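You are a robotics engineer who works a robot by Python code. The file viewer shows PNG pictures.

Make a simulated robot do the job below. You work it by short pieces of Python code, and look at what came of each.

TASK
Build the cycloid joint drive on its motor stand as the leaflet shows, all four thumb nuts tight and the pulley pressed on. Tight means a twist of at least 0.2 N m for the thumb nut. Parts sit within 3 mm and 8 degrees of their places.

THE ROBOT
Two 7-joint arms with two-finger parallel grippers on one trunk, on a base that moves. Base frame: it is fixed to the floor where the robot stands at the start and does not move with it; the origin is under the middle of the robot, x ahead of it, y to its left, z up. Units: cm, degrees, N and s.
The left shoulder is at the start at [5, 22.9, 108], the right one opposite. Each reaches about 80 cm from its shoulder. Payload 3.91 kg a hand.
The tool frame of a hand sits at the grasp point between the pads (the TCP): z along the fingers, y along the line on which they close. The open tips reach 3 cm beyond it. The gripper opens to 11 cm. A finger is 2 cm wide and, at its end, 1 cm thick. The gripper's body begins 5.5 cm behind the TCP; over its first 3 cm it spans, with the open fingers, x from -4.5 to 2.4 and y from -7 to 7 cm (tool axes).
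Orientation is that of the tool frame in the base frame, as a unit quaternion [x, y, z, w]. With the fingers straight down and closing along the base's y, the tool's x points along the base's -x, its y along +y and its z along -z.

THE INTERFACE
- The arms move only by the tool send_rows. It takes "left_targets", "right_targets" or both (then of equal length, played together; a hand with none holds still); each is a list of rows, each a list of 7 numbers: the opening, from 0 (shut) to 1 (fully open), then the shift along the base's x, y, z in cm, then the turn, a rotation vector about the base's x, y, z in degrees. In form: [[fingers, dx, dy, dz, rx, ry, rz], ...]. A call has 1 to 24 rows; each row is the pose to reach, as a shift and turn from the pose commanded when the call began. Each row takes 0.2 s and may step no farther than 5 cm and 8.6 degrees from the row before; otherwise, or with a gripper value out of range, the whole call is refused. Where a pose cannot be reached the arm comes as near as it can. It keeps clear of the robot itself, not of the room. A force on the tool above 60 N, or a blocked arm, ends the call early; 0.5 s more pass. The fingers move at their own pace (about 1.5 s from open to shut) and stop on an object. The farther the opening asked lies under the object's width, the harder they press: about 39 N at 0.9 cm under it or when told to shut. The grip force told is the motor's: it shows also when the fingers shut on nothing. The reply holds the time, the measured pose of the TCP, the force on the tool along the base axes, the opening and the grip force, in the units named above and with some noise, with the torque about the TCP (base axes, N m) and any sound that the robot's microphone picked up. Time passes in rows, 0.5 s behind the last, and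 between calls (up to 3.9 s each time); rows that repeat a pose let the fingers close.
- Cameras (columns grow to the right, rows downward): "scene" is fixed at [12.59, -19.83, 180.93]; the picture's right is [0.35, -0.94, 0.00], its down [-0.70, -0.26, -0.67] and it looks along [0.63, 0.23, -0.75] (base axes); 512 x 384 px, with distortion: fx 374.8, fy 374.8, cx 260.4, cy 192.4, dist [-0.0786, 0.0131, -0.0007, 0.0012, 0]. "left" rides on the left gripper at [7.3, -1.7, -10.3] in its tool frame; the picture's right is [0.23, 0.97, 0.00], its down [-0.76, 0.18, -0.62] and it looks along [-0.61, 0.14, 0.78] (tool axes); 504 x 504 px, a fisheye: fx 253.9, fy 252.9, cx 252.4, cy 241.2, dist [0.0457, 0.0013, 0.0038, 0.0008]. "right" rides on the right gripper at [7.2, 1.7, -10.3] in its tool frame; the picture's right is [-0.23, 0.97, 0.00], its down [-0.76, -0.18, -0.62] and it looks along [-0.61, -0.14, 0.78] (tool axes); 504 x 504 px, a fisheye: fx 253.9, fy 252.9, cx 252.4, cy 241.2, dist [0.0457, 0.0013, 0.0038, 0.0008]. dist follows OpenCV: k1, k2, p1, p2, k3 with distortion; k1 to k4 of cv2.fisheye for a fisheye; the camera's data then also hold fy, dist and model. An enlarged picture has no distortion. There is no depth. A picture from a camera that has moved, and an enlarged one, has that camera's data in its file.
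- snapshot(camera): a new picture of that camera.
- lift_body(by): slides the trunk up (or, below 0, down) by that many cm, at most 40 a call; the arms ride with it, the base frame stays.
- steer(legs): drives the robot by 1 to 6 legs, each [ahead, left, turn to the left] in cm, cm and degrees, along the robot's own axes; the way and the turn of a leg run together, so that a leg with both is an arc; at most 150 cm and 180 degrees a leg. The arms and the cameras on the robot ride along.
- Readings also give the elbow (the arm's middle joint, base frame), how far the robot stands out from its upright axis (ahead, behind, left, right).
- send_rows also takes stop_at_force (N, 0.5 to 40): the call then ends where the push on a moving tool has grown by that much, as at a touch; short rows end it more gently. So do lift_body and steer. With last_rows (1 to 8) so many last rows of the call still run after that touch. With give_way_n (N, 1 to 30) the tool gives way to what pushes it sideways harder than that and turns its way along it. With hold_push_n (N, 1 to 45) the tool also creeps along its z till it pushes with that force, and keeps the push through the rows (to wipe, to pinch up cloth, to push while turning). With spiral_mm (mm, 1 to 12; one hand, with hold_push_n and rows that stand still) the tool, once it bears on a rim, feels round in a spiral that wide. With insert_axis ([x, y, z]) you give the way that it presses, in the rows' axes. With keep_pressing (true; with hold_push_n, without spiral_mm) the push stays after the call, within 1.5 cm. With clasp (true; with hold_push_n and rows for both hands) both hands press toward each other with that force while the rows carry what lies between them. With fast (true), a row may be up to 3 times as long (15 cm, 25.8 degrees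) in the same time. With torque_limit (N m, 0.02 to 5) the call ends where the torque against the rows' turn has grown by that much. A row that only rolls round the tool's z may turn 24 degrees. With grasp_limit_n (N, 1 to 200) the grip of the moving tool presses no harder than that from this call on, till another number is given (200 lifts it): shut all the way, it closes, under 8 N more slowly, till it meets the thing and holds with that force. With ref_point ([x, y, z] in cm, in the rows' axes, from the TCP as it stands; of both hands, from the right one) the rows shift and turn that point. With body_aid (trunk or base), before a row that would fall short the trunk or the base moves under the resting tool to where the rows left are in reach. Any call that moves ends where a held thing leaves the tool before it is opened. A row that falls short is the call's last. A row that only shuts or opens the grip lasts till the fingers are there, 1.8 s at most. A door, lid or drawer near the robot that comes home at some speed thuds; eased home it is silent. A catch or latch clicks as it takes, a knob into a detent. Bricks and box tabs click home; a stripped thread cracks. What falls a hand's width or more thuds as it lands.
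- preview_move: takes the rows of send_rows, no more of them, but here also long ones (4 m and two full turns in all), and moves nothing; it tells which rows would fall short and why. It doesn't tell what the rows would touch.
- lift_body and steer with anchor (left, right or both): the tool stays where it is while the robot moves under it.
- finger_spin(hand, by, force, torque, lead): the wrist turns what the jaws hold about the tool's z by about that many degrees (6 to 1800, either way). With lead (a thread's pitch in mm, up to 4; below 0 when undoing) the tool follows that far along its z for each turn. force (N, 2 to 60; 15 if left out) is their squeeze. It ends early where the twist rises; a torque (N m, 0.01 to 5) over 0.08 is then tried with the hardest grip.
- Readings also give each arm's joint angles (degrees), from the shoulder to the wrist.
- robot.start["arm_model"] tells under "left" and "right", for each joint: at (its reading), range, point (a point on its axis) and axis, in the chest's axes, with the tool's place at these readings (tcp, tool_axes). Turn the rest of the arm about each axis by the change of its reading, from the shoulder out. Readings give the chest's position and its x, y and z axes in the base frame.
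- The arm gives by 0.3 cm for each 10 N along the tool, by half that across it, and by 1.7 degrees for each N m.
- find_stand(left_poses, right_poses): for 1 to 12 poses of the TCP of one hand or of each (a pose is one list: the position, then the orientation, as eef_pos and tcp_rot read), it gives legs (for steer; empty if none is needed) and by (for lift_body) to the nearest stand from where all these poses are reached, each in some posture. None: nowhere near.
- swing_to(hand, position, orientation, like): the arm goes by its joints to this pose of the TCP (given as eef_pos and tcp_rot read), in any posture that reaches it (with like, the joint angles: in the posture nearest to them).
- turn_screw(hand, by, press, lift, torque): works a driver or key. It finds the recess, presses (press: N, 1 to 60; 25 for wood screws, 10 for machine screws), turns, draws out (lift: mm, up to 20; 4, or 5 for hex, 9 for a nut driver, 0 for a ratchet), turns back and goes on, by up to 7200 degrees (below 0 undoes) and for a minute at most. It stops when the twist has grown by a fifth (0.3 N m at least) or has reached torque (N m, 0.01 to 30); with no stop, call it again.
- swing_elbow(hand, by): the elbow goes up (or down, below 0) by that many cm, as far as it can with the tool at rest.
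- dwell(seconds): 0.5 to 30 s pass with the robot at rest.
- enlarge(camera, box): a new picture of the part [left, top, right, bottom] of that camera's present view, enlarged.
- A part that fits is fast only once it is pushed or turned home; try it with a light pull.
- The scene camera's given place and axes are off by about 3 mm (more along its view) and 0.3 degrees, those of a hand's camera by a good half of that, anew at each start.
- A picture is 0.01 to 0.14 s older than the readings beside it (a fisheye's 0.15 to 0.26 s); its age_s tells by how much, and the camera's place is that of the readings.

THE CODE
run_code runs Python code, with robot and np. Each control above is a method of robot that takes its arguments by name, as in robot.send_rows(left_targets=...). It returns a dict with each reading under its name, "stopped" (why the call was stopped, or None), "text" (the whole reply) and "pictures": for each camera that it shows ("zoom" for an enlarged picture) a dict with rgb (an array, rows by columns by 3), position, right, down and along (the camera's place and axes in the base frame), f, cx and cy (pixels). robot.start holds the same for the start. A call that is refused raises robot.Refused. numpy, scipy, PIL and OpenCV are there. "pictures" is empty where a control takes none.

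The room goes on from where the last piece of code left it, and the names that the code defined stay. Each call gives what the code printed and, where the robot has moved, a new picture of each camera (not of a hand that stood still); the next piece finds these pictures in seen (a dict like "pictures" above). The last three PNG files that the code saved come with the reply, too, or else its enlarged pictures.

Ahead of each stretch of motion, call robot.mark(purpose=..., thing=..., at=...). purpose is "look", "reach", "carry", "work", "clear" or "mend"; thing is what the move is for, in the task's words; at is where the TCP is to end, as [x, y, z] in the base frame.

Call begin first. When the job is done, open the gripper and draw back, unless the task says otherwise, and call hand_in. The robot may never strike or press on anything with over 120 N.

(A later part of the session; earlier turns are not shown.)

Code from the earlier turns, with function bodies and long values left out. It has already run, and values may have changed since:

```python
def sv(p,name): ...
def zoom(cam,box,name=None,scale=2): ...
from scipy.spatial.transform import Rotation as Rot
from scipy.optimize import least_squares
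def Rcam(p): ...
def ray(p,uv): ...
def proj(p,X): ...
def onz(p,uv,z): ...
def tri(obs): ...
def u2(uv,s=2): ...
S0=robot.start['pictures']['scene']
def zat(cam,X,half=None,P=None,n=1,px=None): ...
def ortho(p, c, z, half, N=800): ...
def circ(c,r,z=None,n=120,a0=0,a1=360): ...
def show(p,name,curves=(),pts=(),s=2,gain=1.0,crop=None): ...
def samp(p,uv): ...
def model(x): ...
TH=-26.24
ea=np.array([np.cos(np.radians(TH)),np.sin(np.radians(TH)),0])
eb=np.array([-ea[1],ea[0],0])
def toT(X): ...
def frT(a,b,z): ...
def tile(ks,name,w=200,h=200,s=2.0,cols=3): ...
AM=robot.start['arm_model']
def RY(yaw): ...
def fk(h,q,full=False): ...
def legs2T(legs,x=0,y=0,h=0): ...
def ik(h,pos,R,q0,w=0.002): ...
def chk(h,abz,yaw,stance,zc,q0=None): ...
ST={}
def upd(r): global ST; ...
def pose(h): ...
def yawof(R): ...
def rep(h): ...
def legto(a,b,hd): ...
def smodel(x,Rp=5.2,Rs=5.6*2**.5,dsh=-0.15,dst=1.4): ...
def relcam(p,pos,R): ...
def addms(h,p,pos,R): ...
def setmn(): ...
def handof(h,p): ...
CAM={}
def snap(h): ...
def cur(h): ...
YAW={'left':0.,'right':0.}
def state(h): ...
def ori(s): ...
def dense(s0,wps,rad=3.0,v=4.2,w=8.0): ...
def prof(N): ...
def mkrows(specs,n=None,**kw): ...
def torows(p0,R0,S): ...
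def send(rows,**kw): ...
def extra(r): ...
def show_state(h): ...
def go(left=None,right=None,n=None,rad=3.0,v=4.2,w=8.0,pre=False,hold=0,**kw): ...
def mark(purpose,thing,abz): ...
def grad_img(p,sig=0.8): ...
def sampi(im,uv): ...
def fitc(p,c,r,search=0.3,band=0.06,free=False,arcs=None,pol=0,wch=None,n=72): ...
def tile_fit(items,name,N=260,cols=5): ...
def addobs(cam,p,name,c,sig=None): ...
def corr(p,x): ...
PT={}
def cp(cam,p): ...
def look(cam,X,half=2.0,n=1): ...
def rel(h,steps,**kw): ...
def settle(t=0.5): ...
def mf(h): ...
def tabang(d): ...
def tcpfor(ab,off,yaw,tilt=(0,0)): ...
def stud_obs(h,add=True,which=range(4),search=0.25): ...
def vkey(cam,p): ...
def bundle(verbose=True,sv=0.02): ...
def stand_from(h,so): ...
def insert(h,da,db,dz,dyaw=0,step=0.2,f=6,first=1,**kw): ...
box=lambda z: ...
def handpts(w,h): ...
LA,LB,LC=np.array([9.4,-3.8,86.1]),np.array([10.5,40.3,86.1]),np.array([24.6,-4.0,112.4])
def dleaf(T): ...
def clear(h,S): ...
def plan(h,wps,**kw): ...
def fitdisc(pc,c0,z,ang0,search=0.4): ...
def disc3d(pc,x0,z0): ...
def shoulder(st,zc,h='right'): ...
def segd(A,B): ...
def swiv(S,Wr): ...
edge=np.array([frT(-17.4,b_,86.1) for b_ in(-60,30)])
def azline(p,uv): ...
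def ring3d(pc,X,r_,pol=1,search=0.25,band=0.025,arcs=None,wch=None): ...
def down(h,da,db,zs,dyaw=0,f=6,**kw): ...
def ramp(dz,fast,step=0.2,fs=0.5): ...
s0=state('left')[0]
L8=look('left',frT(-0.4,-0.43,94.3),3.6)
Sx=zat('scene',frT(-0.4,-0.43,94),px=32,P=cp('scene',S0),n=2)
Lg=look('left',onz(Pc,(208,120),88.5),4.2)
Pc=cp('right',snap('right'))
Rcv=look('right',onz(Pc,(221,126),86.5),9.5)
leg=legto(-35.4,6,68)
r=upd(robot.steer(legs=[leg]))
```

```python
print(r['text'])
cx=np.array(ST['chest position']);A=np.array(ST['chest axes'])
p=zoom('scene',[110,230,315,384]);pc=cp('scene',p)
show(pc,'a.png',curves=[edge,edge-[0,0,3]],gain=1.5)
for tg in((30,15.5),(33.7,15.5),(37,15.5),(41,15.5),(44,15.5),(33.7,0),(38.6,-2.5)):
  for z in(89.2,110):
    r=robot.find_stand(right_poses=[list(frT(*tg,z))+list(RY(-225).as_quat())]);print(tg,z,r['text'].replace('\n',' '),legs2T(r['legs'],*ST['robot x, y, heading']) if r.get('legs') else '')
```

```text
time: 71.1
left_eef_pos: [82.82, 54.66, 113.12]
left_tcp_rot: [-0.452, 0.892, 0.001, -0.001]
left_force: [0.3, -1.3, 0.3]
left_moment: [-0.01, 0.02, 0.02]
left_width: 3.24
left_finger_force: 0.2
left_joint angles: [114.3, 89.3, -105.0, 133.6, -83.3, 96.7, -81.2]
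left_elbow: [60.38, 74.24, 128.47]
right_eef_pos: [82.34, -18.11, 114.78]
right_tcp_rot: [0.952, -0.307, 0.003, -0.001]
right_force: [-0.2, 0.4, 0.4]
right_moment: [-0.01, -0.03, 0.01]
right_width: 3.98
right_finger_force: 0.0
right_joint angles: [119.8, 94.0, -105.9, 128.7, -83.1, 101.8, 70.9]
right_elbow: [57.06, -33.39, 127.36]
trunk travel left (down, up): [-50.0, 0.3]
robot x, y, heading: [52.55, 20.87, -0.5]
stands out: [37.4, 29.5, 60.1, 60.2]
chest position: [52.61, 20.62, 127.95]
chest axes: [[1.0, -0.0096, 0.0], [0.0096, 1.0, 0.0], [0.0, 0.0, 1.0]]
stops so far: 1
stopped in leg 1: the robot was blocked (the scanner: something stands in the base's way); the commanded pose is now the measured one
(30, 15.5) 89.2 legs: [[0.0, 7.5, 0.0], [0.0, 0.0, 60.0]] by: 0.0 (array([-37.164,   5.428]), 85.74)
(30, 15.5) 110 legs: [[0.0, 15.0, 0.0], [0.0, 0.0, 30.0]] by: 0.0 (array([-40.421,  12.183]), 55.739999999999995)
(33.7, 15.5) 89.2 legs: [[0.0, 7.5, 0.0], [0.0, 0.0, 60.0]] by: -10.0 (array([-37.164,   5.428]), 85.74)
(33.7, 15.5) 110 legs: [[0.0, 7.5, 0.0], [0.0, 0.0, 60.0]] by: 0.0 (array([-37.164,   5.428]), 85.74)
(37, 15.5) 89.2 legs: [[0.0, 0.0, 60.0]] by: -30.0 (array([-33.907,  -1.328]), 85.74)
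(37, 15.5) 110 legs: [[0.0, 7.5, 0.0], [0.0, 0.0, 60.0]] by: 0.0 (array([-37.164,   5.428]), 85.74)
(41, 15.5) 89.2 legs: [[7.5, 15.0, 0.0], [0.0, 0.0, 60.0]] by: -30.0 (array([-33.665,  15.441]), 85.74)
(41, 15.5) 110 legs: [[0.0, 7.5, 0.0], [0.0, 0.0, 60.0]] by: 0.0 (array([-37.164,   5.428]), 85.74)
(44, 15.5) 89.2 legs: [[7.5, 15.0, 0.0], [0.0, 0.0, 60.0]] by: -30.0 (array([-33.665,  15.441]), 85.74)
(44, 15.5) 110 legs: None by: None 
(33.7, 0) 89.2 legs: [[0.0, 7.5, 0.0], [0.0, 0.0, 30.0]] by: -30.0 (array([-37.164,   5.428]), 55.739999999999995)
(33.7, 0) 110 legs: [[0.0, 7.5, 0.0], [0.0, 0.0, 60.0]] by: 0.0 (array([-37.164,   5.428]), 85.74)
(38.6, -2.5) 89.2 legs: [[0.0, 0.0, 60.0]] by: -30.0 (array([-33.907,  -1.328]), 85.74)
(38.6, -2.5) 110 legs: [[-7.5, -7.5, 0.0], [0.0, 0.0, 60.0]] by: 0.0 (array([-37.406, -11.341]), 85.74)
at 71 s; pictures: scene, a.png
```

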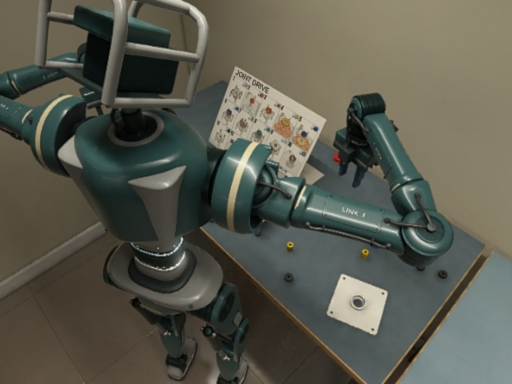

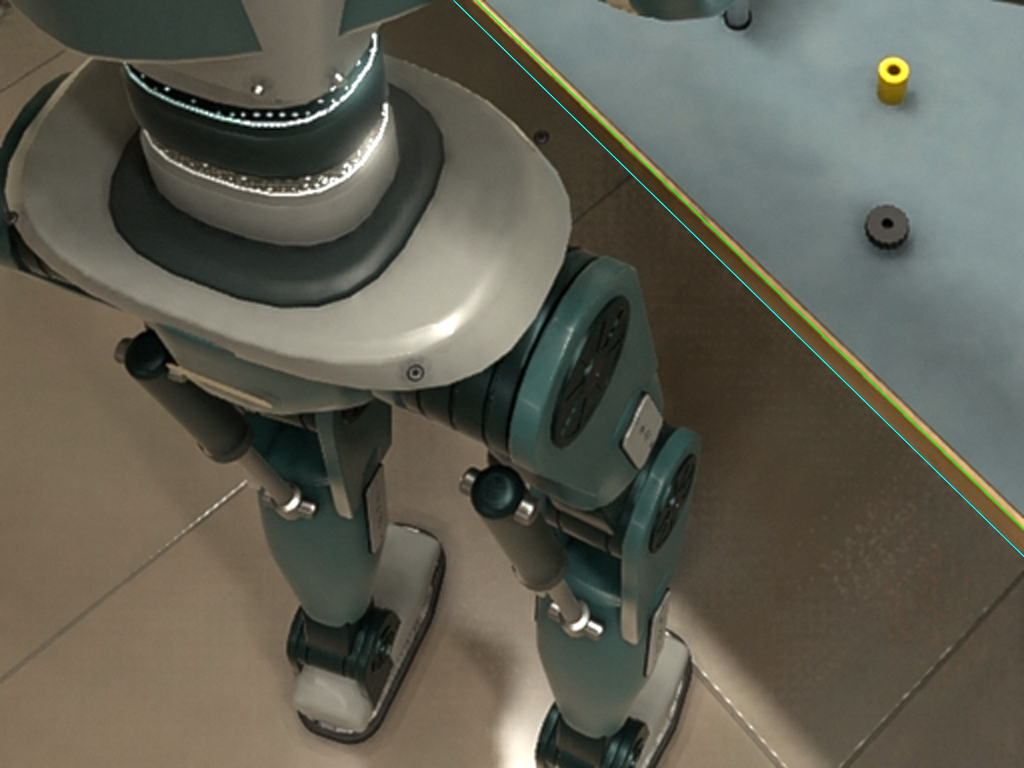

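```python
def lines_to_pt(L):
    A_=np.zeros((3,3));b_=np.zeros(3)
    for o,d in L: M=np.eye(3)-np.outer(d,d);A_+=M;b_+=M@o
    return np.linalg.solve(A_,b_)
def inchest(pc_,uv,cx_,A_): return A_@(pc_['position']-cx_),A_@ray(pc_,uv)
pold=cp('scene',zoom('scene',[70,200,315,384]));cxo=np.array([49.36,17.7,120.98]);Ao=np.array([[0.9008,-0.4343,0],[0.4343,0.9008,0],[0,0,1.]])
for nm,uo,un in(('hip',(562,650),(590,370)),('bolt',(395,603),(415,372)),('boltF',(590,443),(542,136))):
    X=lines_to_pt([inchest(pold,u2(uo),cxo,Ao),inchest(pc,u2(un),cx,A)]);print(nm,X,toT(cx+X@A))
tip=np.array([33.7,15.46,86.2])
for st,zc in(((-37.3,5,86),128),((-37.3,0,86),128),((-37.3,8,70),128),((-35.6,2,88),121),((-35.6,6,75),121),((-36.3,3,85),125),((-38,8,70),128)):
    for tm,td in((0,0),(12,-45),(15,-30),(12,-30)):
        Wr=tip+22*np.array([np.sin(np.radians(tm))*np.cos(np.radians(td)),np.sin(np.radians(tm))*np.sin(np.radians(td)),np.cos(np.radians(tm))])
        o=swiv(shoulder(st,zc),Wr);print(st,zc,tm,td,round(o[0],1),np.round([segd(E,Wr) for a_,E in o[1]],1),np.round([E[2] for a_,E in o[1]]))
```

```text
hip [ -7.12  -20.278 -29.541] [-31.368 -22.887  98.409]
bolt [-12.936 -14.883 -21.879] [-38.948 -20.547 106.071]
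boltF [  0.277 -14.758 -22.545] [-27.095 -14.706 105.405]
(-37.3, 5, 86) 128 0 0 52.2 [4.6 4.4 3.8 2.9 1.5 0.3] [133. 131. 128. 125. 122. 118.]
(-37.3, 5, 86) 128 12 -45 55.1 [5.7 5.3 4.6 3.4 2.  0.4] [130. 128. 126. 124. 121. 118.]
(-37.3, 5, 86) 128 15 -30 56.8 [5.8 5.3 4.6 3.5 2.2 0.6] [128. 127. 125. 123. 120. 118.]
(-37.3, 5, 86) 128 12 -30 55.8 [5.8 5.4 4.7 3.6 2.2 0.6] [129. 128. 126. 123. 121. 118.]
(-37.3, 0, 86) 128 0 0 53.1 [4.4 4.3 3.9 3.  1.8 0.3] [132. 130. 128. 125. 122. 118.]
(-37.3, 0, 86) 128 12 -45 55.6 [5.5 5.3 4.6 3.6 2.2 0.6] [129. 128. 126. 124. 121. 118.]
(-37.3, 0, 86) 128 15 -30 57.3 [5.5 5.2 4.6 3.6 2.3 0.8] [127. 126. 125. 122. 120. 118.]
(-37.3, 0, 86) 128 12 -30 56.5 [5.6 5.3 4.7 3.7 2.4 0.8] [129. 127. 125. 123. 120. 118.]
(-37.3, 8, 70) 128 0 0 52.8 [4.5 4.4 3.9 3.  1.7 0.1] [132. 130. 128. 125. 122. 118.]
(-37.3, 8, 70) 128 12 -45 55.4 [5.6 5.3 4.6 3.6 2.2 0.5] [130. 128. 126. 124. 121. 118.]
(-37.3, 8, 70) 128 15 -30 57.1 [5.6 5.3 4.6 3.6 2.3 0.7] [128. 126. 125. 123. 120. 118.]
(-37.3, 8, 70) 128 12 -30 56.2 [5.7 5.4 4.7 3.7 2.3 0.7] [129. 127. 126. 123. 121. 118.]
(-35.6, 2, 88) 121 0 0 48.9 [4.4 4.3 3.8 2.7 1.  0.2] [132. 130. 127. 123. 119. 114.]
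(-35.6, 2, 88) 121 12 -45 51.6 [5.8 5.4 4.6 3.2 1.3 0.2] [130. 128. 125. 122. 118. 114.]
(-35.6, 2, 88) 121 15 -30 53.3 [6.1 5.7 4.8 3.3 1.4 0.1] [129. 127. 124. 121. 118. 114.]
(-35.6, 2, 88) 121 12 -30 52.4 [6.  5.6 4.8 3.4 1.5 0.2] [129. 127. 125. 122. 118. 114.]
(-35.6, 6, 75) 121 0 0 48.8 [4.5 4.5 3.9 2.9 1.2 0.1] [132. 130. 127. 123. 119. 114.]
(-35.6, 6, 75) 121 12 -45 51.4 [5.9 5.6 4.8 3.4 1.4 0. ] [130. 128. 126. 122. 118. 114.]
(-35.6, 6, 75) 121 15 -30 53.2 [6.2 5.8 5.  3.5 1.6 0.1] [129. 127. 124. 121. 118. 114.]
(-35.6, 6, 75) 121 12 -30 52.2 [6.1 5.8 4.9 3.6 1.6 0.1] [130. 128. 125. 122. 118. 114.]
(-36.3, 3, 85) 125 0 0 50.6 [4.6 4.5 4.  3.  1.5 0.1] [133. 130. 128. 124. 121. 116.]
(-36.3, 3, 85) 125 12 -45 53.3 [6.  5.6 4.8 3.6 1.9 0.1] [130. 128. 126. 123. 120. 116.]
(-36.3, 3, 85) 125 15 -30 55.0 [6.2 5.8 5.  3.7 2.1 0.1] [129. 127. 125. 122. 119. 116.]
(-36.3, 3, 85) 125 12 -30 54.1 [6.1 5.8 5.  3.8 2.1 0.1] [130. 128. 126. 123. 120. 116.]
(-38, 8, 70) 128 0 0 53.4 [4.2 4.1 3.6 2.8 1.5 0.1] [132. 130. 128. 125. 121. 118.]
(-38, 8, 70) 128 12 -45 56.0 [5.3 4.9 4.3 3.3 2.  0.4] [129. 128. 126. 123. 121. 118.]
(-38, 8, 70) 128 15 -30 57.7 [5.1 4.8 4.2 3.2 2.  0.7] [127. 126. 124. 122. 120. 118.]
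(-38, 8, 70) 128 12 -30 56.8 [5.3 5.  4.3 3.4 2.1 0.7] [128. 127. 125. 123. 120. 118.]
at 71 s; pictures: 441_zoom.png
```

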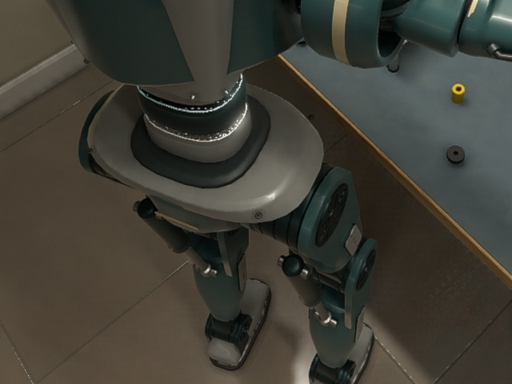

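```python
def legs_via(pts_):
    keep=list(ST['robot x, y, heading']);L=[]
    for a_,b_,hd in pts_:
        L.append(legto(a_,b_,hd));ST['robot x, y, heading']=[*frT(a_,b_,0)[:2],hd+TH]
    ST['robot x, y, heading']=keep;return L
L=legs_via([(-40,3,50),(-37.4,5,86)]);print(L)
h0=ST['robot x, y, heading'][2]
mark("reach","blue cam",(3,32,115))
r=upd(robot.steer(legs=L));print(extra(r),r['stopped'],ST['time'])
dh=ST['robot x, y, heading'][2]-h0
print(toT(ST['robot x, y, heading'])[:2],ST['robot x, y, heading'][2]-TH,toT(ST['chest position']))
YAW['left']+=dh;YAW['right']+=dh
show_state('left');show_state('right')
```

```text
[[-2.16916456565906, 7.210841495046995, 24.26], [2.8754105989806464, -1.6891128368273132, 36.0]]
stops so far: 1 None 74.5
[-37.176   4.943] 86.03999999999999 [-37.391   4.903 127.97 ]
left pos [-69.732  36.837 113.107] yaw 140.37 tilt [-0.02  0.05] w 3.24 gf 0.0 F [1.1 0.2 0.2] M [0.02, 0.02, -0.02] q [ 114.   89. -105.  134.  -83.   97.  -81.] el [-91.  16. 128.]
right pos [  2.999  32.552 114.806] yaw -128.94 tilt [ 0.23 -0.07] w 3.98 gf 0.1 F [-0.1 -0.2  0.1] M [0.05, 0.03, -0.03] q [ 120.   94. -106.  129.  -83.  102.   71.] el [ 17.   6. 127.]
at 75 s; pictures: scene, right, left
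```

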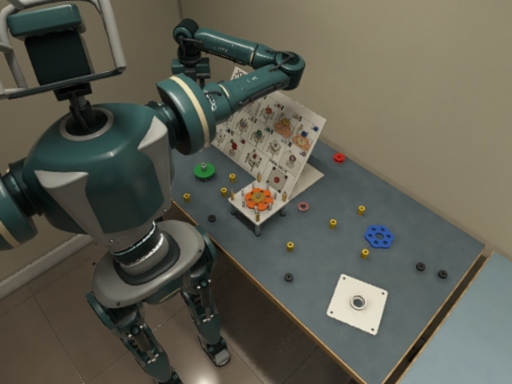

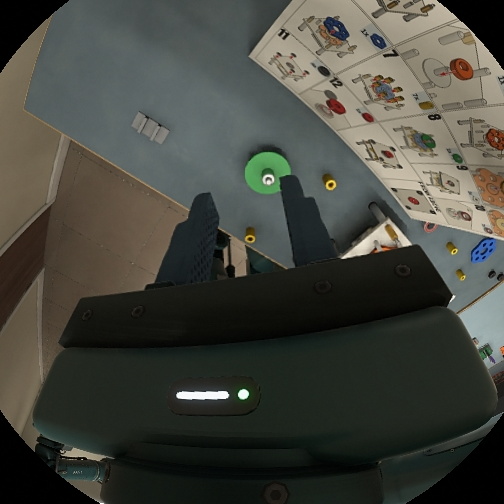

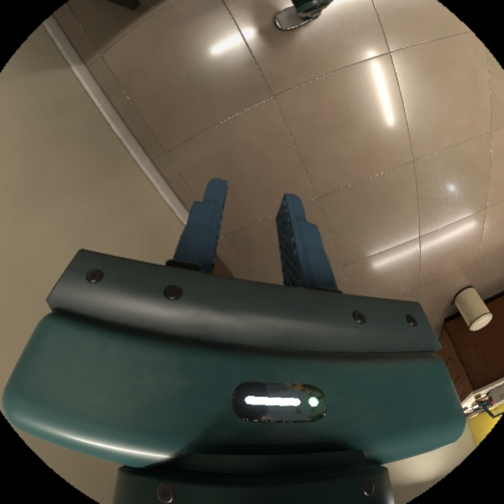

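```python
def tl(yaw,tm):
    ph=np.radians(180+yaw);return (-tm*np.sin(ph),tm*np.cos(ph))
yw=-228;bc=toT(PT['bcam'])
def tcp_tip(ab,ztip,yaw,tm,xoff=0.3):
    R=ori([0,0,0,yaw,0,*tl(yaw,tm)]);d=R.apply([xoff,0,2.7]);lo=R.apply([0.96,0,3.0])[2]
    return np.array([ab[0]-d@ea,ab[1]-d@eb,ztip-lo])
g=tcp_tip(bc[:2],86.2,yw,12);print(g)
W1=[(18,23,118,-175,4.0),(g[0],g[1],118,yw,4.0,*tl(yw,8)),(g[0],g[1],104,yw,4.0,*tl(yw,12))]
plan('right',W1)
plan('right',W1[:2]+[(g[0],g[1],g[2],yw,4.0,*tl(yw,12))])
def armclear(h='right'):
    t,T,P=fk(h,ST[h+'_joint angles'],True);A=np.array(ST['chest axes']);c=np.array(ST['chest position'])
    Q=[toT(c+x@A) for x in P];print('shoulder',np.round(Q[1],1),'elbow',np.round(Q[3],1),'wrist',np.round(Q[5],1),'fore %.1f upper %.1f'%(segd(Q[3],Q[5]),segd(Q[1],Q[3])))
    u=Q[5]-Q[1];u/=np.linalg.norm(u);up=np.array([0,0,1.])-u[2]*u;up/=np.linalg.norm(up);rt=np.cross(u,up);e=Q[3]-Q[1];print('swivel',np.degrees(np.arctan2(e@rt,e@up)).round(1));return Q
Q=armclear()
```

```text
[33.89  15.262 89.334]
leaflet [16.1 15.1 13.5 11.7 10.   8.3  6.6  4.9  3.   2.6  2.7  3.3  4.8  5.6  5.3  3.5  3.6  3.8] 
stand [27.2 26.5 25.6 24.8 24.4 24.4 24.6 25.1 25.7 26.5 27.5 28.6 29.9 29.7 27.8 26.6 26.  25.7] 
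wall min 2.863475043715667
N 18 every row is in reach
leaflet [16.1 15.1 13.6 11.8 10.1  8.5  6.8  5.2  3.3  2.6  2.7  3.   4.3  5.6  5.2  3.8  3.6  4.1  5.9  7.   7.4  7.7] 
stand [27.2 26.5 25.6 24.9 24.5 24.4 24.6 25.  25.5 26.3 27.2 28.3 29.6 30.2 28.4 26.9 25.8 24.3 23.1 22.7 22.7 22.7] 
wall min 2.863475043715667
N 22 every row is in reach
shoulder [-14.2   8.4 128. ] elbow [ 16.8   6.5 127.4] wrist [  2.9  32.4 133.9] fore 17.0 upper 17.0
swivel 98.3
at 75 s; pictures: scene
```

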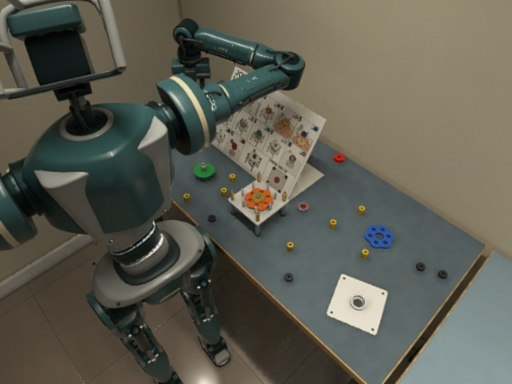

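```python
mark("reach","blue cam",g)
r=go(right=W1,v=3.6);settle();Q=armclear()
R15=look('right',PT['bcam'],2.5);pc=cp('right',R15)
c=fitc(pc,PT['bcam'],1.22,search=0.5,band=0.03,free=True,pol=1);print(toT(c),fitc.info)
show(pc,'a.png',curves=[circ(c,1.22)],gain=1.3)
top=np.array([LC+(LB-LA)*t for t in np.linspace(0,1,30)])
show(cp('right',CAM['right']),'b.png',curves=[top],gain=1.3)
```

```text
>> right joints allow a turn about the tool's z of: [90.0, -260.0] | stops so far: 1
right pos [ 33.993  15.234 104.118] yaw -227.92 tilt [9.11 8.19] w 3.98 gf 0.1 F [-0.3 -0.3 -1. ] M [0.0, 0.01, -0.01] q [ 86. 117. -99.  74. -72.  78.  87.] el [ 14.  -6. 129.]
shoulder [-14.2   8.5 128. ] elbow [ 13.3  -5.8 128.7] wrist [ 36.6  12.3 122.8] fore 12.9 upper 19.9
swivel 78.3
[33.585 15.627 86.8  ] (1.22, 47, 72, 0.0016)
at 79 s; pictures: scene, right, a.png, b.png
```

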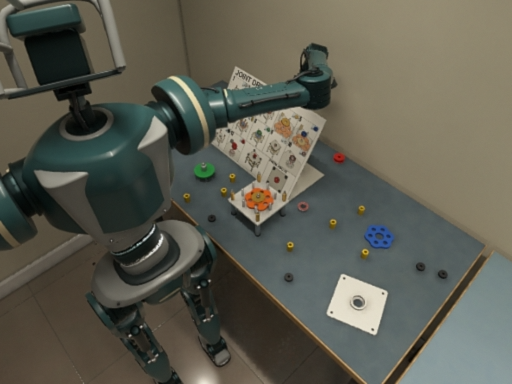

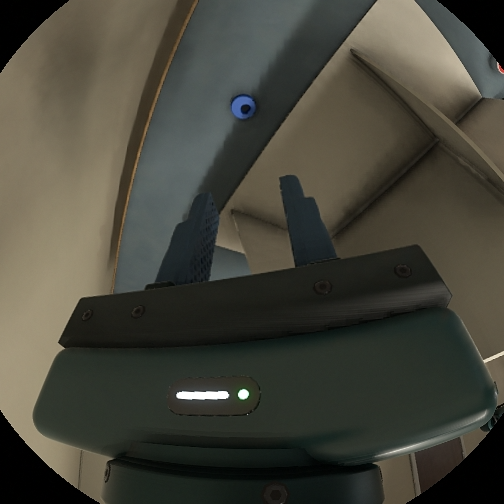

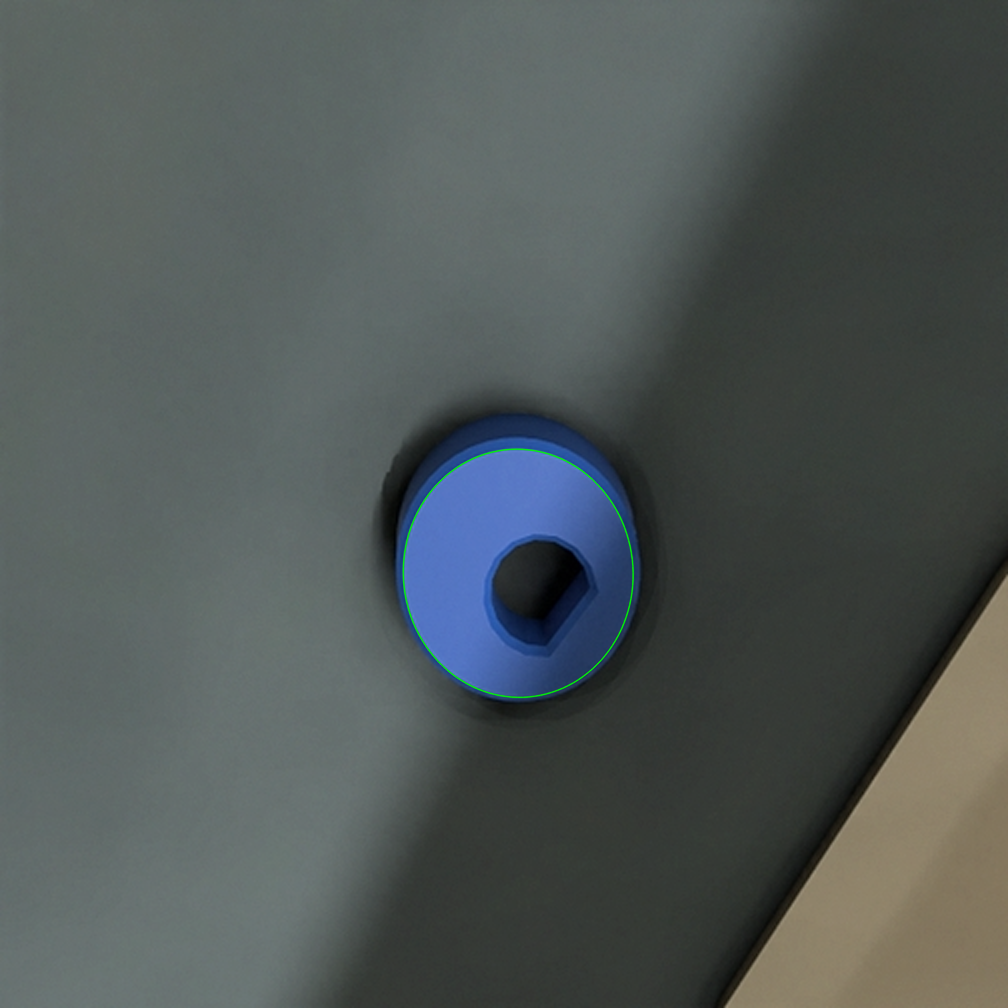

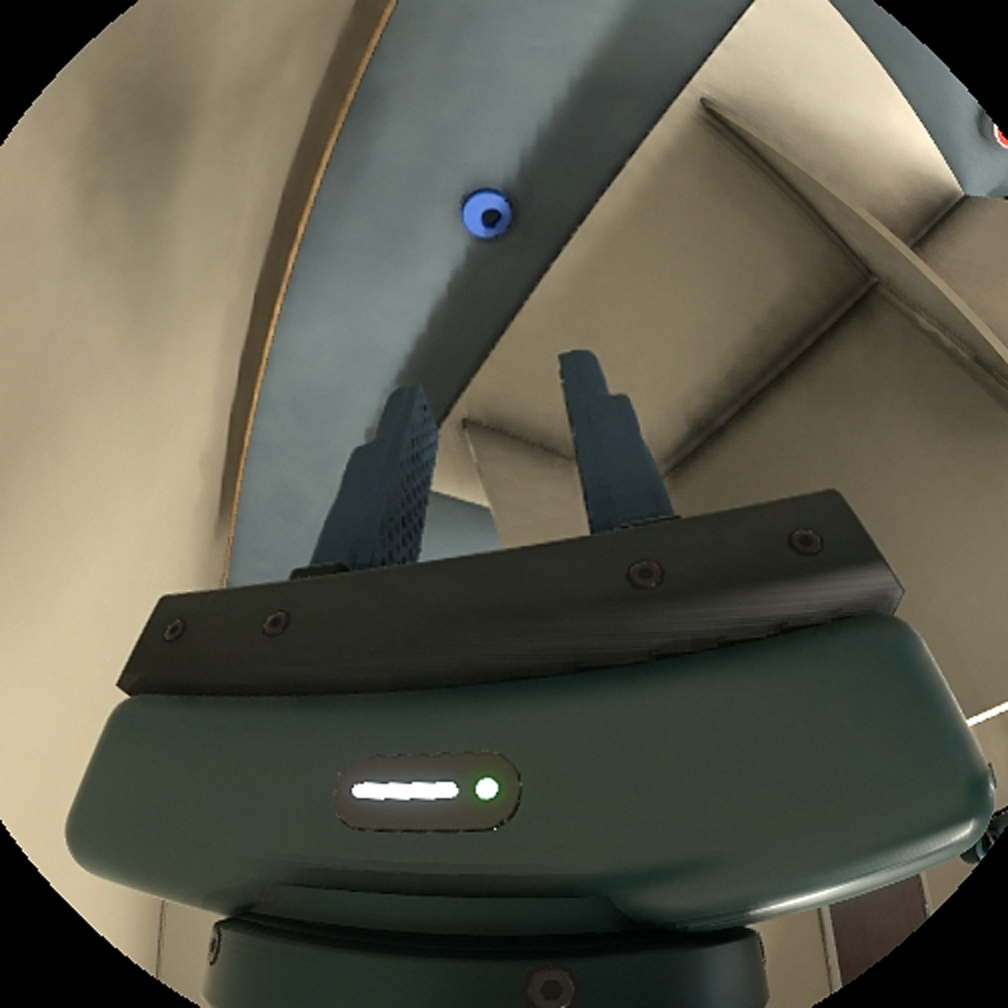

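```python
PT['bcam']=c;bc=toT(c);g=tcp_tip(bc[:2],86.2,yw,12);print(g)
def ik_sw(h,s,sw,q0):
    A=np.array(ST['chest axes']);c=np.array(ST['chest position']);rg=np.array(AM[h]['range'])
    pos=A@(frT(*s[:3])-c);Rm=A@ori(s).as_matrix()
    def geo(q):
        t,T,P=fk(h,q,True);u=P[5]-P[1];u/=np.linalg.norm(u);up=np.array([0,0,1.])-u[2]*u;up/=np.linalg.norm(up);rt=np.cross(u,up);e=P[3]-P[1]
        return t,T,P,np.degrees(np.arctan2(e@rt,e@up))
    def f(q):
        t,T,P,w=geo(q);return np.r_[t-pos,Rot.from_matrix(T@Rm.T).as_rotvec()*30,0.1*(w-sw),0.0005*(q-q0)]
    s_=least_squares(f,np.clip(q0,rg[:,0]+1.01,rg[:,1]-1.01),bounds=(rg[:,0]+1,rg[:,1]-1),max_nfev=200)
    t,T,P,w=geo(s_.x);Q=[toT(c+x@A) for x in P]
    return s_.x,np.linalg.norm(s_.fun[:6]),w,Q
q=np.array(ST['right_joint angles'],float)
for sw in(60,45,30,15,0):
    q,e,w_,Q=ik_sw('right',[g[0],g[1],104,yw,4,*tl(yw,12)],sw,q);print('z104 sw',sw,np.round(q),round(e,2),round(w_),np.round(Q[3],1));q2=q
    for z in(99,94,g[2]):
        q2,e,w_,Q=ik_sw('right',[g[0],g[1],z,yw,4,*tl(yw,12)],sw,q2);print('    z',round(z,1),np.round(q2),round(e,2),round(w_),np.round(Q[3],1),'fore %.1f'%segd(Q[3],Q[5]))
```

```text
[33.764 15.428 89.334]
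z104 sw 60 [ 62. 116. -92.  74. -56.  68.  83.] 0.0 60 [ 13.7  -3.9 133.6]
    z 99 [  72.  113. -105.   71.  -59.   64.   82.] 0.0 60 [ 14.4  -3.3 130.6] fore 10.3
    z 94 [  87.  110. -121.   67.  -60.   61.   80.] 0.0 60 [ 14.9  -2.4 127.4] fore 6.7
    z 89.3 [ 106.  108. -141.   61.  -61.   58.   77.] 0.0 60 [ 15.1  -1.1 124.1] fore 3.4
z104 sw 45 [ 42. 116. -86.  74. -41.  61.  76.] 0.0 45 [ 13.9  -1.2 137. ]
    z 99 [ 50. 111. -96.  71. -43.  57.  75.] 0.0 45 [ 14.9  -0.7 133.9] fore 11.1
    z 94 [  64.  106. -111.   67.  -45.   54.   74.] 0.0 45 [ 15.6   0.1 130.4] fore 7.6
    z 89.3 [  87.  102. -136.   61.  -45.   52.   72.] 0.0 45 [ 15.9   1.1 126.8] fore 4.5
z104 sw 30 [ 22. 117. -81.  74. -25.  56.  67.] 0.0 30 [ 13.9   2.3 139.7]
    z 99 [ 26. 111. -86.  71. -26.  52.  66.] 0.0 30 [ 15.1   2.7 136.4] fore 11.5
    z 94 [ 33. 104. -95.  67. -27.  49.  65.] 0.0 30 [ 16.    3.3 132.7] fore 8.2
    z 89.3 [  53.   98. -115.   61.  -27.   47.   64.] 0.0 30 [ 16.5   4.  128.8] fore 5.2
z104 sw 15 [  3. 119. -77.  74.  -7.  54.  56.] 0.0 15 [ 13.7   6.3 141.3]
    z 99 [  3. 112. -77.  71.  -7.  50.  56.] 0.0 15 [ 15.1   6.6 138. ] fore 11.6
    z 94 [  1. 105. -76.  67.  -7.  47.  54.] 0.0 15 [ 16.2   7.  134.1] fore 8.5
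    z 89.3 [ -6.  97. -70.  61.  -7.  45.  53.] 0.0 15 [ 16.7   7.4 130.1] fore 5.6
z104 sw 0 [-14. 121. -74.  74.  12.  54.  45.] 0.0 0 [ 13.4  10.7 141.9]
    z 99 [-18. 115. -70.  71.  12.  50.  44.] 0.0 0 [ 14.9  10.8 138.5] fore 11.7
    z 94 [-26. 108. -62.  67.  13.  47.  43.] 0.0 0 [ 16.   10.9 134.6] fore 8.5
    z 89.3 [-44. 102. -45.  61.  13.  46.  43.] 0.0 0 [ 16.6  10.9 130.5] fore 5.6
at 79 s; pictures: none, as the robot has not moved
```

```python
r=upd(robot.swing_elbow(hand='right',by=12));print(extra(r),ST['time']);Q=armclear();show_state('right')
if Q[3][2]>138:
    r=go(right=[(g[0],g[1],95,yw,4.0,*tl(yw,12))],v=2.2);Q=armclear()
```

```text
stops so far: 1 81.5
shoulder [-14.2   8.4 128.2] elbow [ 13.9   3.7 140.6] wrist [ 36.6  12.3 122.8] fore 15.3 upper 30.2
swivel 24.3
right pos [ 33.97   15.225 104.108] yaw -227.93 tilt [9.01 8.11] w 3.98 gf 0.1 F [0.1 0.  0.3] M [0.01, 0.03, 0.03] q [ 15. 118. -80.  74. -18.  55.  63.] el [ 14.   3. 141.]
>> right joints allow a turn about the tool's z of: [150.0, -250.0] | stops so far: 1
right pos [33.61  15.522 95.02 ] yaw -227.96 tilt [8.73 8.01] w 3.98 gf 0.2 F [-0.2 -0.8  0.8] M [0.0, 0.04, -0.03] q [ 15. 106. -83.  69. -17.  47.  60.] el [ 16.   5. 135.]
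shoulder [-14.2   8.4 128.2] elbow [ 16.    5.1 134.7] wrist [ 36.2  12.6 113.7] fore 9.0 upper 23.9
swivel 22.1
at 83 s; pictures: scene, right
```

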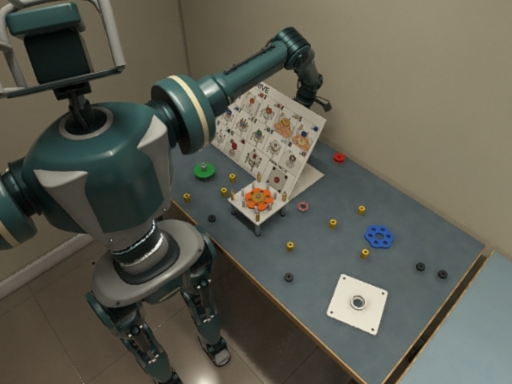

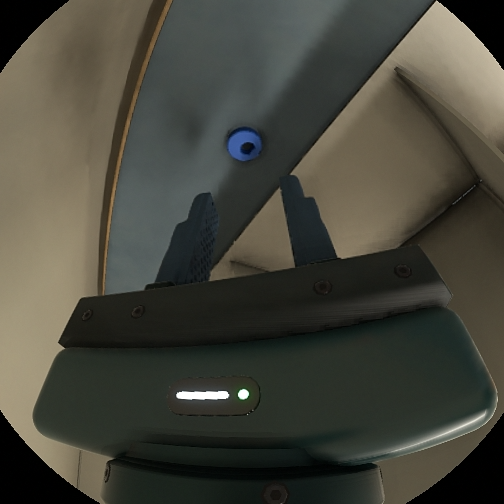

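```python
settle();show_state('right')
p=zat('scene',frT(25,11,119),px=42,P=cp('scene',S0));pc=cp('scene',p)
show(pc,'a.png',curves=[np.array([frT(*t) for t in top]),np.array([frT(*Q[3]),frT(*Q[5])])],gain=1.5)
R16=look('right',PT['bcam'],2.5);pc=cp('right',R16)
c,inf=ring3d(pc,PT['bcam'],1.22,search=0.5,band=0.03);print(toT(c),inf)
show(pc,'b.png',curves=[circ(c,1.22)],gain=1.3)
```

```text
right pos [33.621 15.509 95.042] yaw -227.96 tilt [8.7  7.97] w 3.98 gf 0.1 F [ 0.3 -0.4  0.3] M [-0.01, -0.05, 0.0] q [ 15. 106. -83.  69. -17.  47.  60.] el [ 16.   5. 135.]
[33.604 15.464 86.978] (1.233, 61, 72, 0.005)
at 83 s; pictures: scene, a.png, b.png
```

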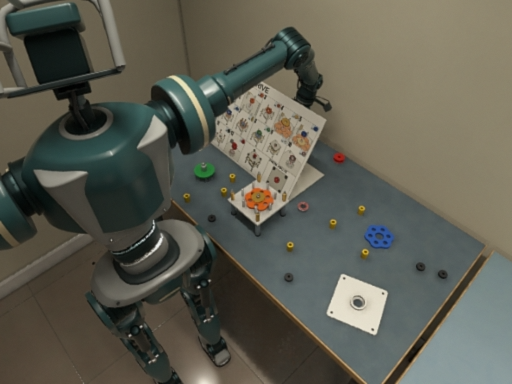

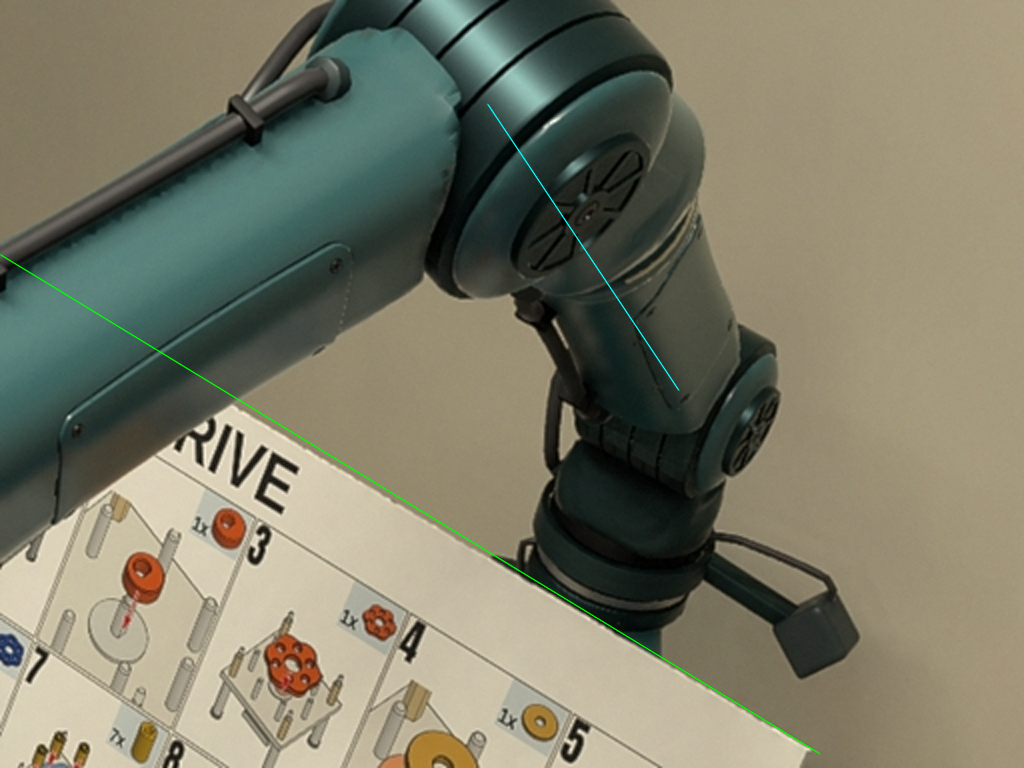

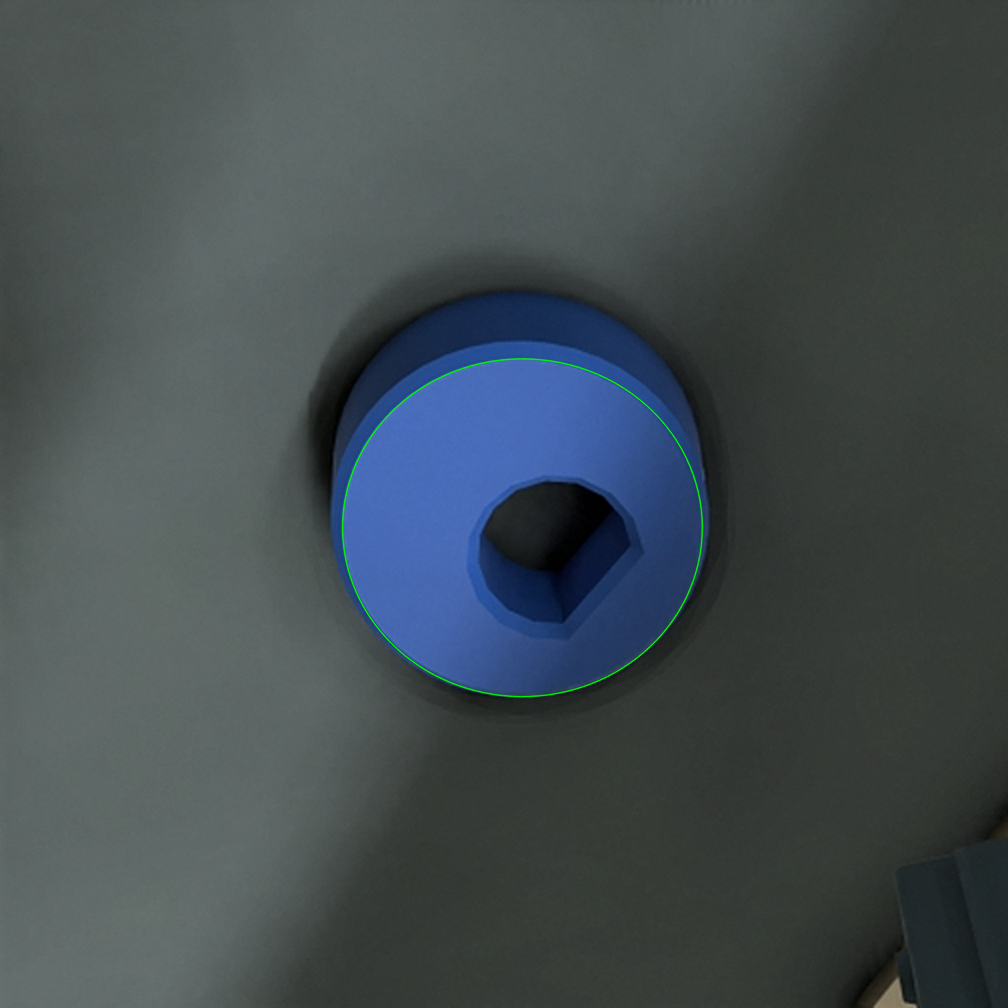

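```python
bc=toT(onz(pc,proj(pc,c),86.8));g=tcp_tip(bc[:2],86.2,yw,12);s0=state('right')[0];print(bc,g)
r=down('right',g[0]-s0[0],g[1]-s0[1],ramp(s0[2]-g[2]-0.15,4.5,step=0.25),f=4)
Q=armclear();settle();show_state('right');print(mf('right'))
R17=look('right',frT(*bc),2.6);pc=cp('right',R17)
c,inf=ring3d(pc,frT(*bc),1.22,search=0.3,band=0.02);print(toT(c),inf)
p0,R0=cur('right');print('in tool',R0.inv().apply(c-p0),'low corner',toT(p0+R0.apply([0.96,0,3])))
show(pc,'b.png',curves=[circ(c,1.22)],gain=1.3)
```

```text
[33.554 15.548 86.8  ] [33.734 15.349 89.334]
dt 3.3 stops so far: 1
right pos [33.837 15.373 89.286] yaw -227.96 tilt [8.7  8.02] w 3.98 gf 0.0 F [ 0.9 -0.3  0.3] M [-0.02, -0.01, 0.0] q [ 14.  97. -86.  61. -14.  46.  57.] el [ 17.   6. 130.]
shoulder [-14.2   8.4 128.2] elbow [ 16.7   6.2 129.8] wrist [ 36.4  12.4 107.9] fore 5.5 upper 19.2
swivel 19.8
right pos [33.85  15.376 89.292] yaw -227.96 tilt [8.69 7.99] w 3.98 gf 0.0 F [ 0.2 -0.6 -0.1] M [0.02, -0.02, 0.01] q [ 14.  97. -86.  61. -14.  45.  57.] el [ 17.   6. 130.]
[ 0.19  0.09 -0.18]
[33.569 15.666 86.764] (1.216, 63, 72, 0.0018)
in tool [0.121 0.01  2.558] low corner [34.064 15.129 86.159]
at 87 s; pictures: scene, right, b.png
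```

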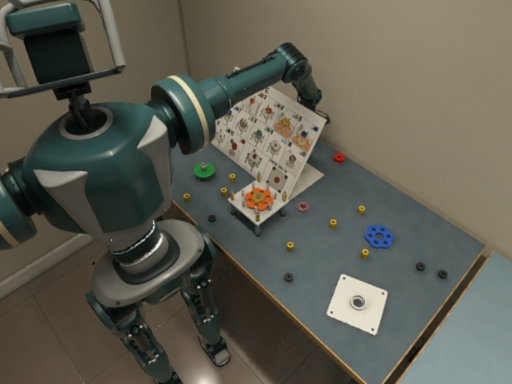

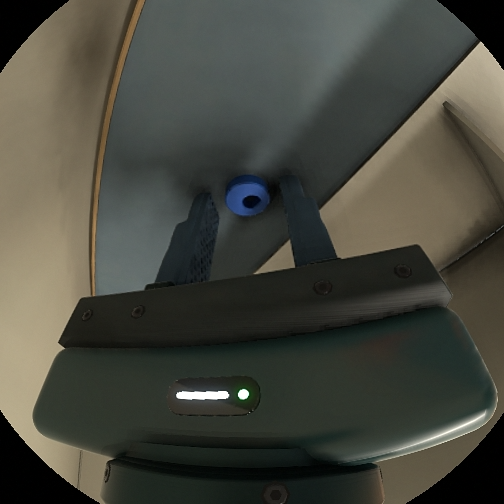

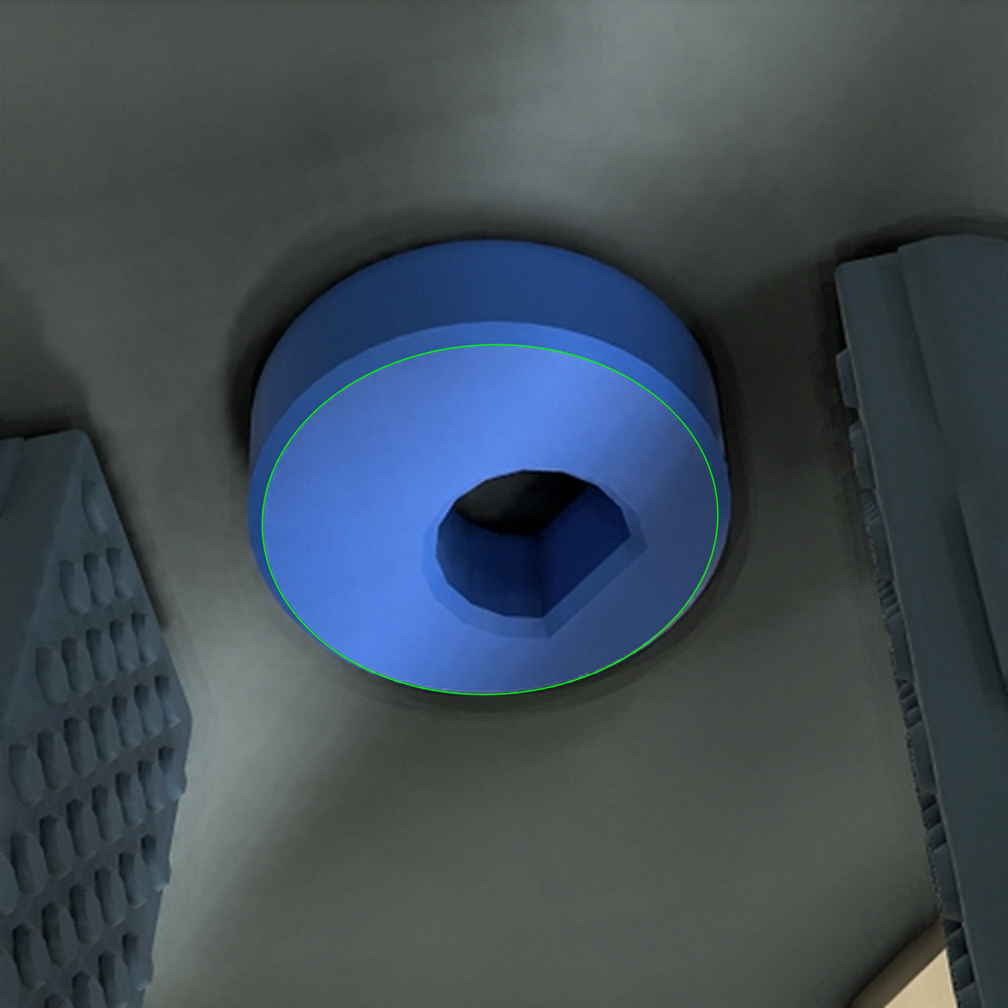

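```python
r=rel('right',[(0,0,0,0)],grasp_limit_n=28)
settle();show_state('right');print(mf('right'))
R18=look('right',c,2.2);pc=cp('right',R18)
cd=TH+180+yw
c2,inf=ring3d(pc,c,1.22,search=0.1,band=0.02,arcs=[(cd-60,cd+60),(cd+130,cd+230)]);print(toT(c2),inf)
show(pc,'b.png',curves=[circ(c2,1.22)],gain=1.3)
```

```text
dt 0.7 stops so far: 1
right pos [33.851 15.375 89.291] yaw -227.96 tilt [8.68 7.98] w 2.49 gf 17.4 F [-0.2  0.2 -0.1] M [-0.02, 0.02, 0.01] q [ 14.  97. -86.  61. -14.  45.  57.] el [ 17.   6. 130.]
right pos [33.851 15.375 89.291] yaw -227.96 tilt [8.68 7.98] w 2.48 gf 22.7 F [-0.2  0.4 -0.6] M [-0.01, 0.0, 0.02] q [ 14.  97. -86.  61. -14.  45.  57.] el [ 17.   6. 130.]
[0.24 0.06 0.  ]
[33.585 15.655 86.791] (1.223, 43, 44, 0.0023)
at 88 s; pictures: scene, right, b.png
```

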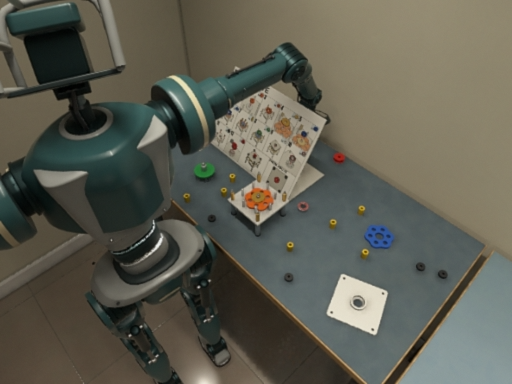

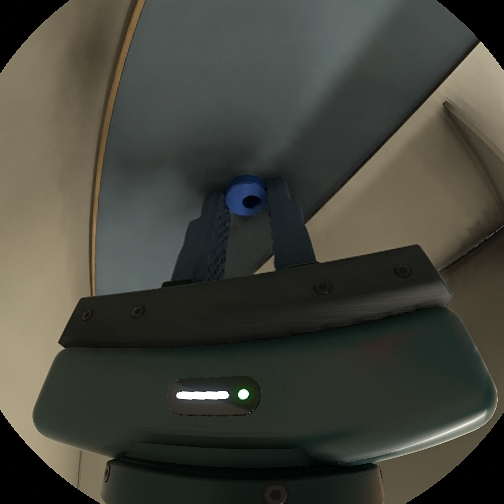

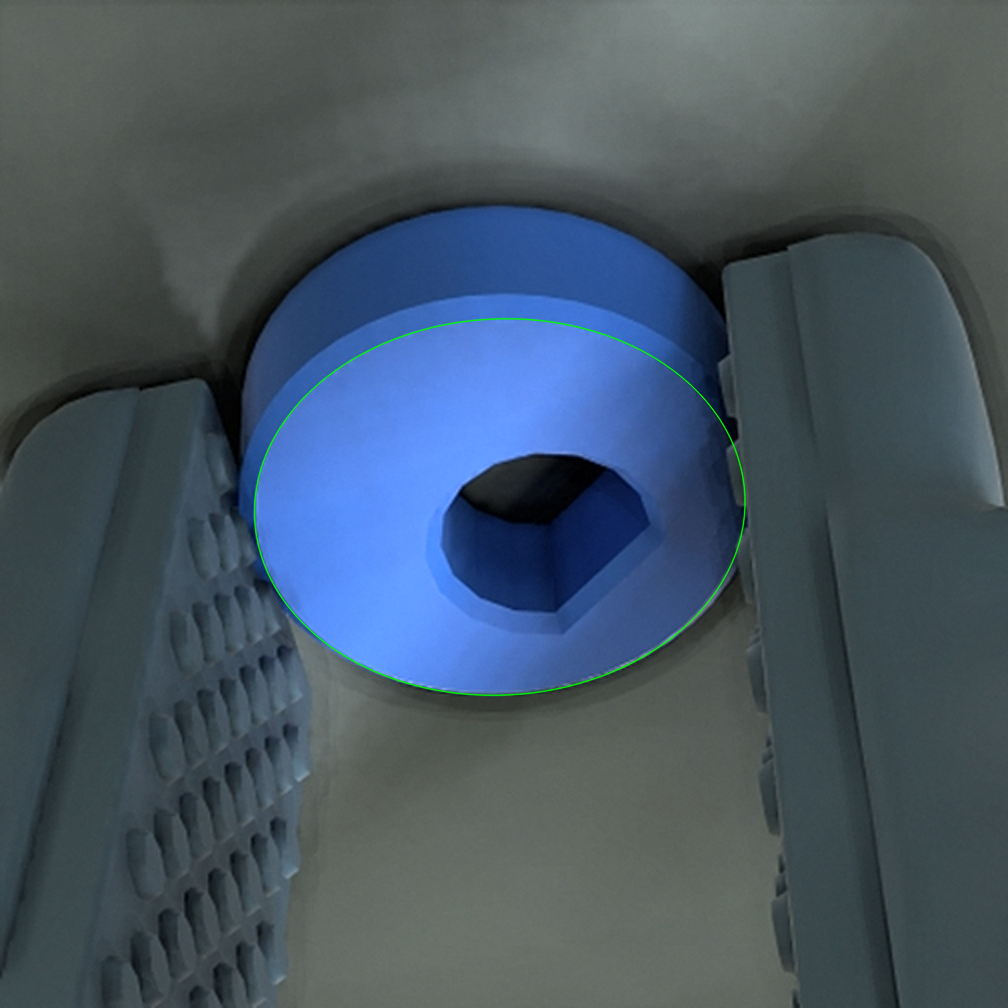

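```python
p0,R0=cur('right')
K=onz(pc,u2([(667,534),(564,634)]),c2[2]);K2=onz(pc,u2([(650,522),(556,611)]),c2[2]-0.08)
def fn(K,c):
    d=K[1]-K[0];n=np.array([d[1],-d[0],0]);n/=np.linalg.norm(n);return n if (K[0]-c)@n>0 else -n
n1=fn(K,c2);n2=fn(K2,c2);print(tabang(n1),tabang(n2),(K[0]-c2)@n1)
nb=(n1+n2)/np.linalg.norm(n1+n2);an=np.degrees(np.arctan2(nb[1],nb[0]))
hc=fitc(pc,c2+0.3*nb,0.6,search=0,band=0.02,free=False,pol=0,arcs=[(an+55,an+305)]);print(toT(hc-0)-toT(c2+0.3*nb),fitc.info)
BH=R0.inv().apply(c2+0.3*nb-p0);BN=R0.inv().apply(nb);BU=R0.inv().apply([0,0,1]);print(BH,BN,BU)
s0=state('right')[0]
mark("carry","blue cam",(3,32,117))
r=go(right=[(s0[0],s0[1],106,yw,0,*tl(yw,12))],v=3)
Q=armclear()
r=upd(robot.swing_elbow(hand='right',by=-12));print(extra(r));Q=armclear();show_state('right')
W=[(33.5,15.6,119,yw,0,*tl(yw,10)),(18,23,119,-175,0,*tl(-175,8)),(3,32,115.5,-130,0,*tl(-130,6))]
plan('right',W)
```

```text
171.22763958020533 170.20477182032428 0.7430409238560021
[0.005 0.013 0.   ] (0.6, 40, 50, 0.0047)
[-0.096  0.193  2.575] [-0.764  0.625  0.161] [-0.204  0.002 -0.979]
>> right joints allow a turn about the tool's z of: [150.0, -260.0] | stops so far: 1
right pos [ 33.635  15.324 106.224] yaw -227.96 tilt [8.99 8.11] w 2.48 gf 22.4 F [ 0.2  0.8 -0.3] M [0.02, -0.02, -0.01] q [ 14. 121. -78.  75. -18.  57.  63.] el [ 14.   4. 141.]
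shoulder [-14.2   8.5 127.9] elbow [ 13.2   3.6 141.7] wrist [ 36.4  12.4 124.8] fore 16.7 upper 31.4
swivel 24.4
stops so far: 1
shoulder [-14.2   8.4 128.3] elbow [ 13.2  -6.2 130. ] wrist [ 36.3  12.3 124.8] fore 14.6 upper 21.1
swivel 77.9
right pos [ 33.619  15.261 106.174] yaw -227.99 tilt [9.   8.09] w 2.48 gf 23.1 F [-1.  -0.3  0. ] M [0.01, 0.0, 0.05] q [ 81. 118. -94.  75. -71.  80.  88.] el [ 13.  -6. 130.]
leaflet [ 3.2  4.4  6.4  6.9  5.8  4.4  3.9  3.6  4.2  5.9  7.7  9.5 11.4 13.3 14.2 15.4 16.5 17.1] 
stand [27.4 28.7 30.1 32.  31.6 30.3 29.1 28.2 27.4 26.8 26.3 26.  26.  26.3 26.9 27.6 28.1 28.4] 
wall min 3.157594542992051
N 18 every row is in reach
at 93 s; pictures: scene, right
```

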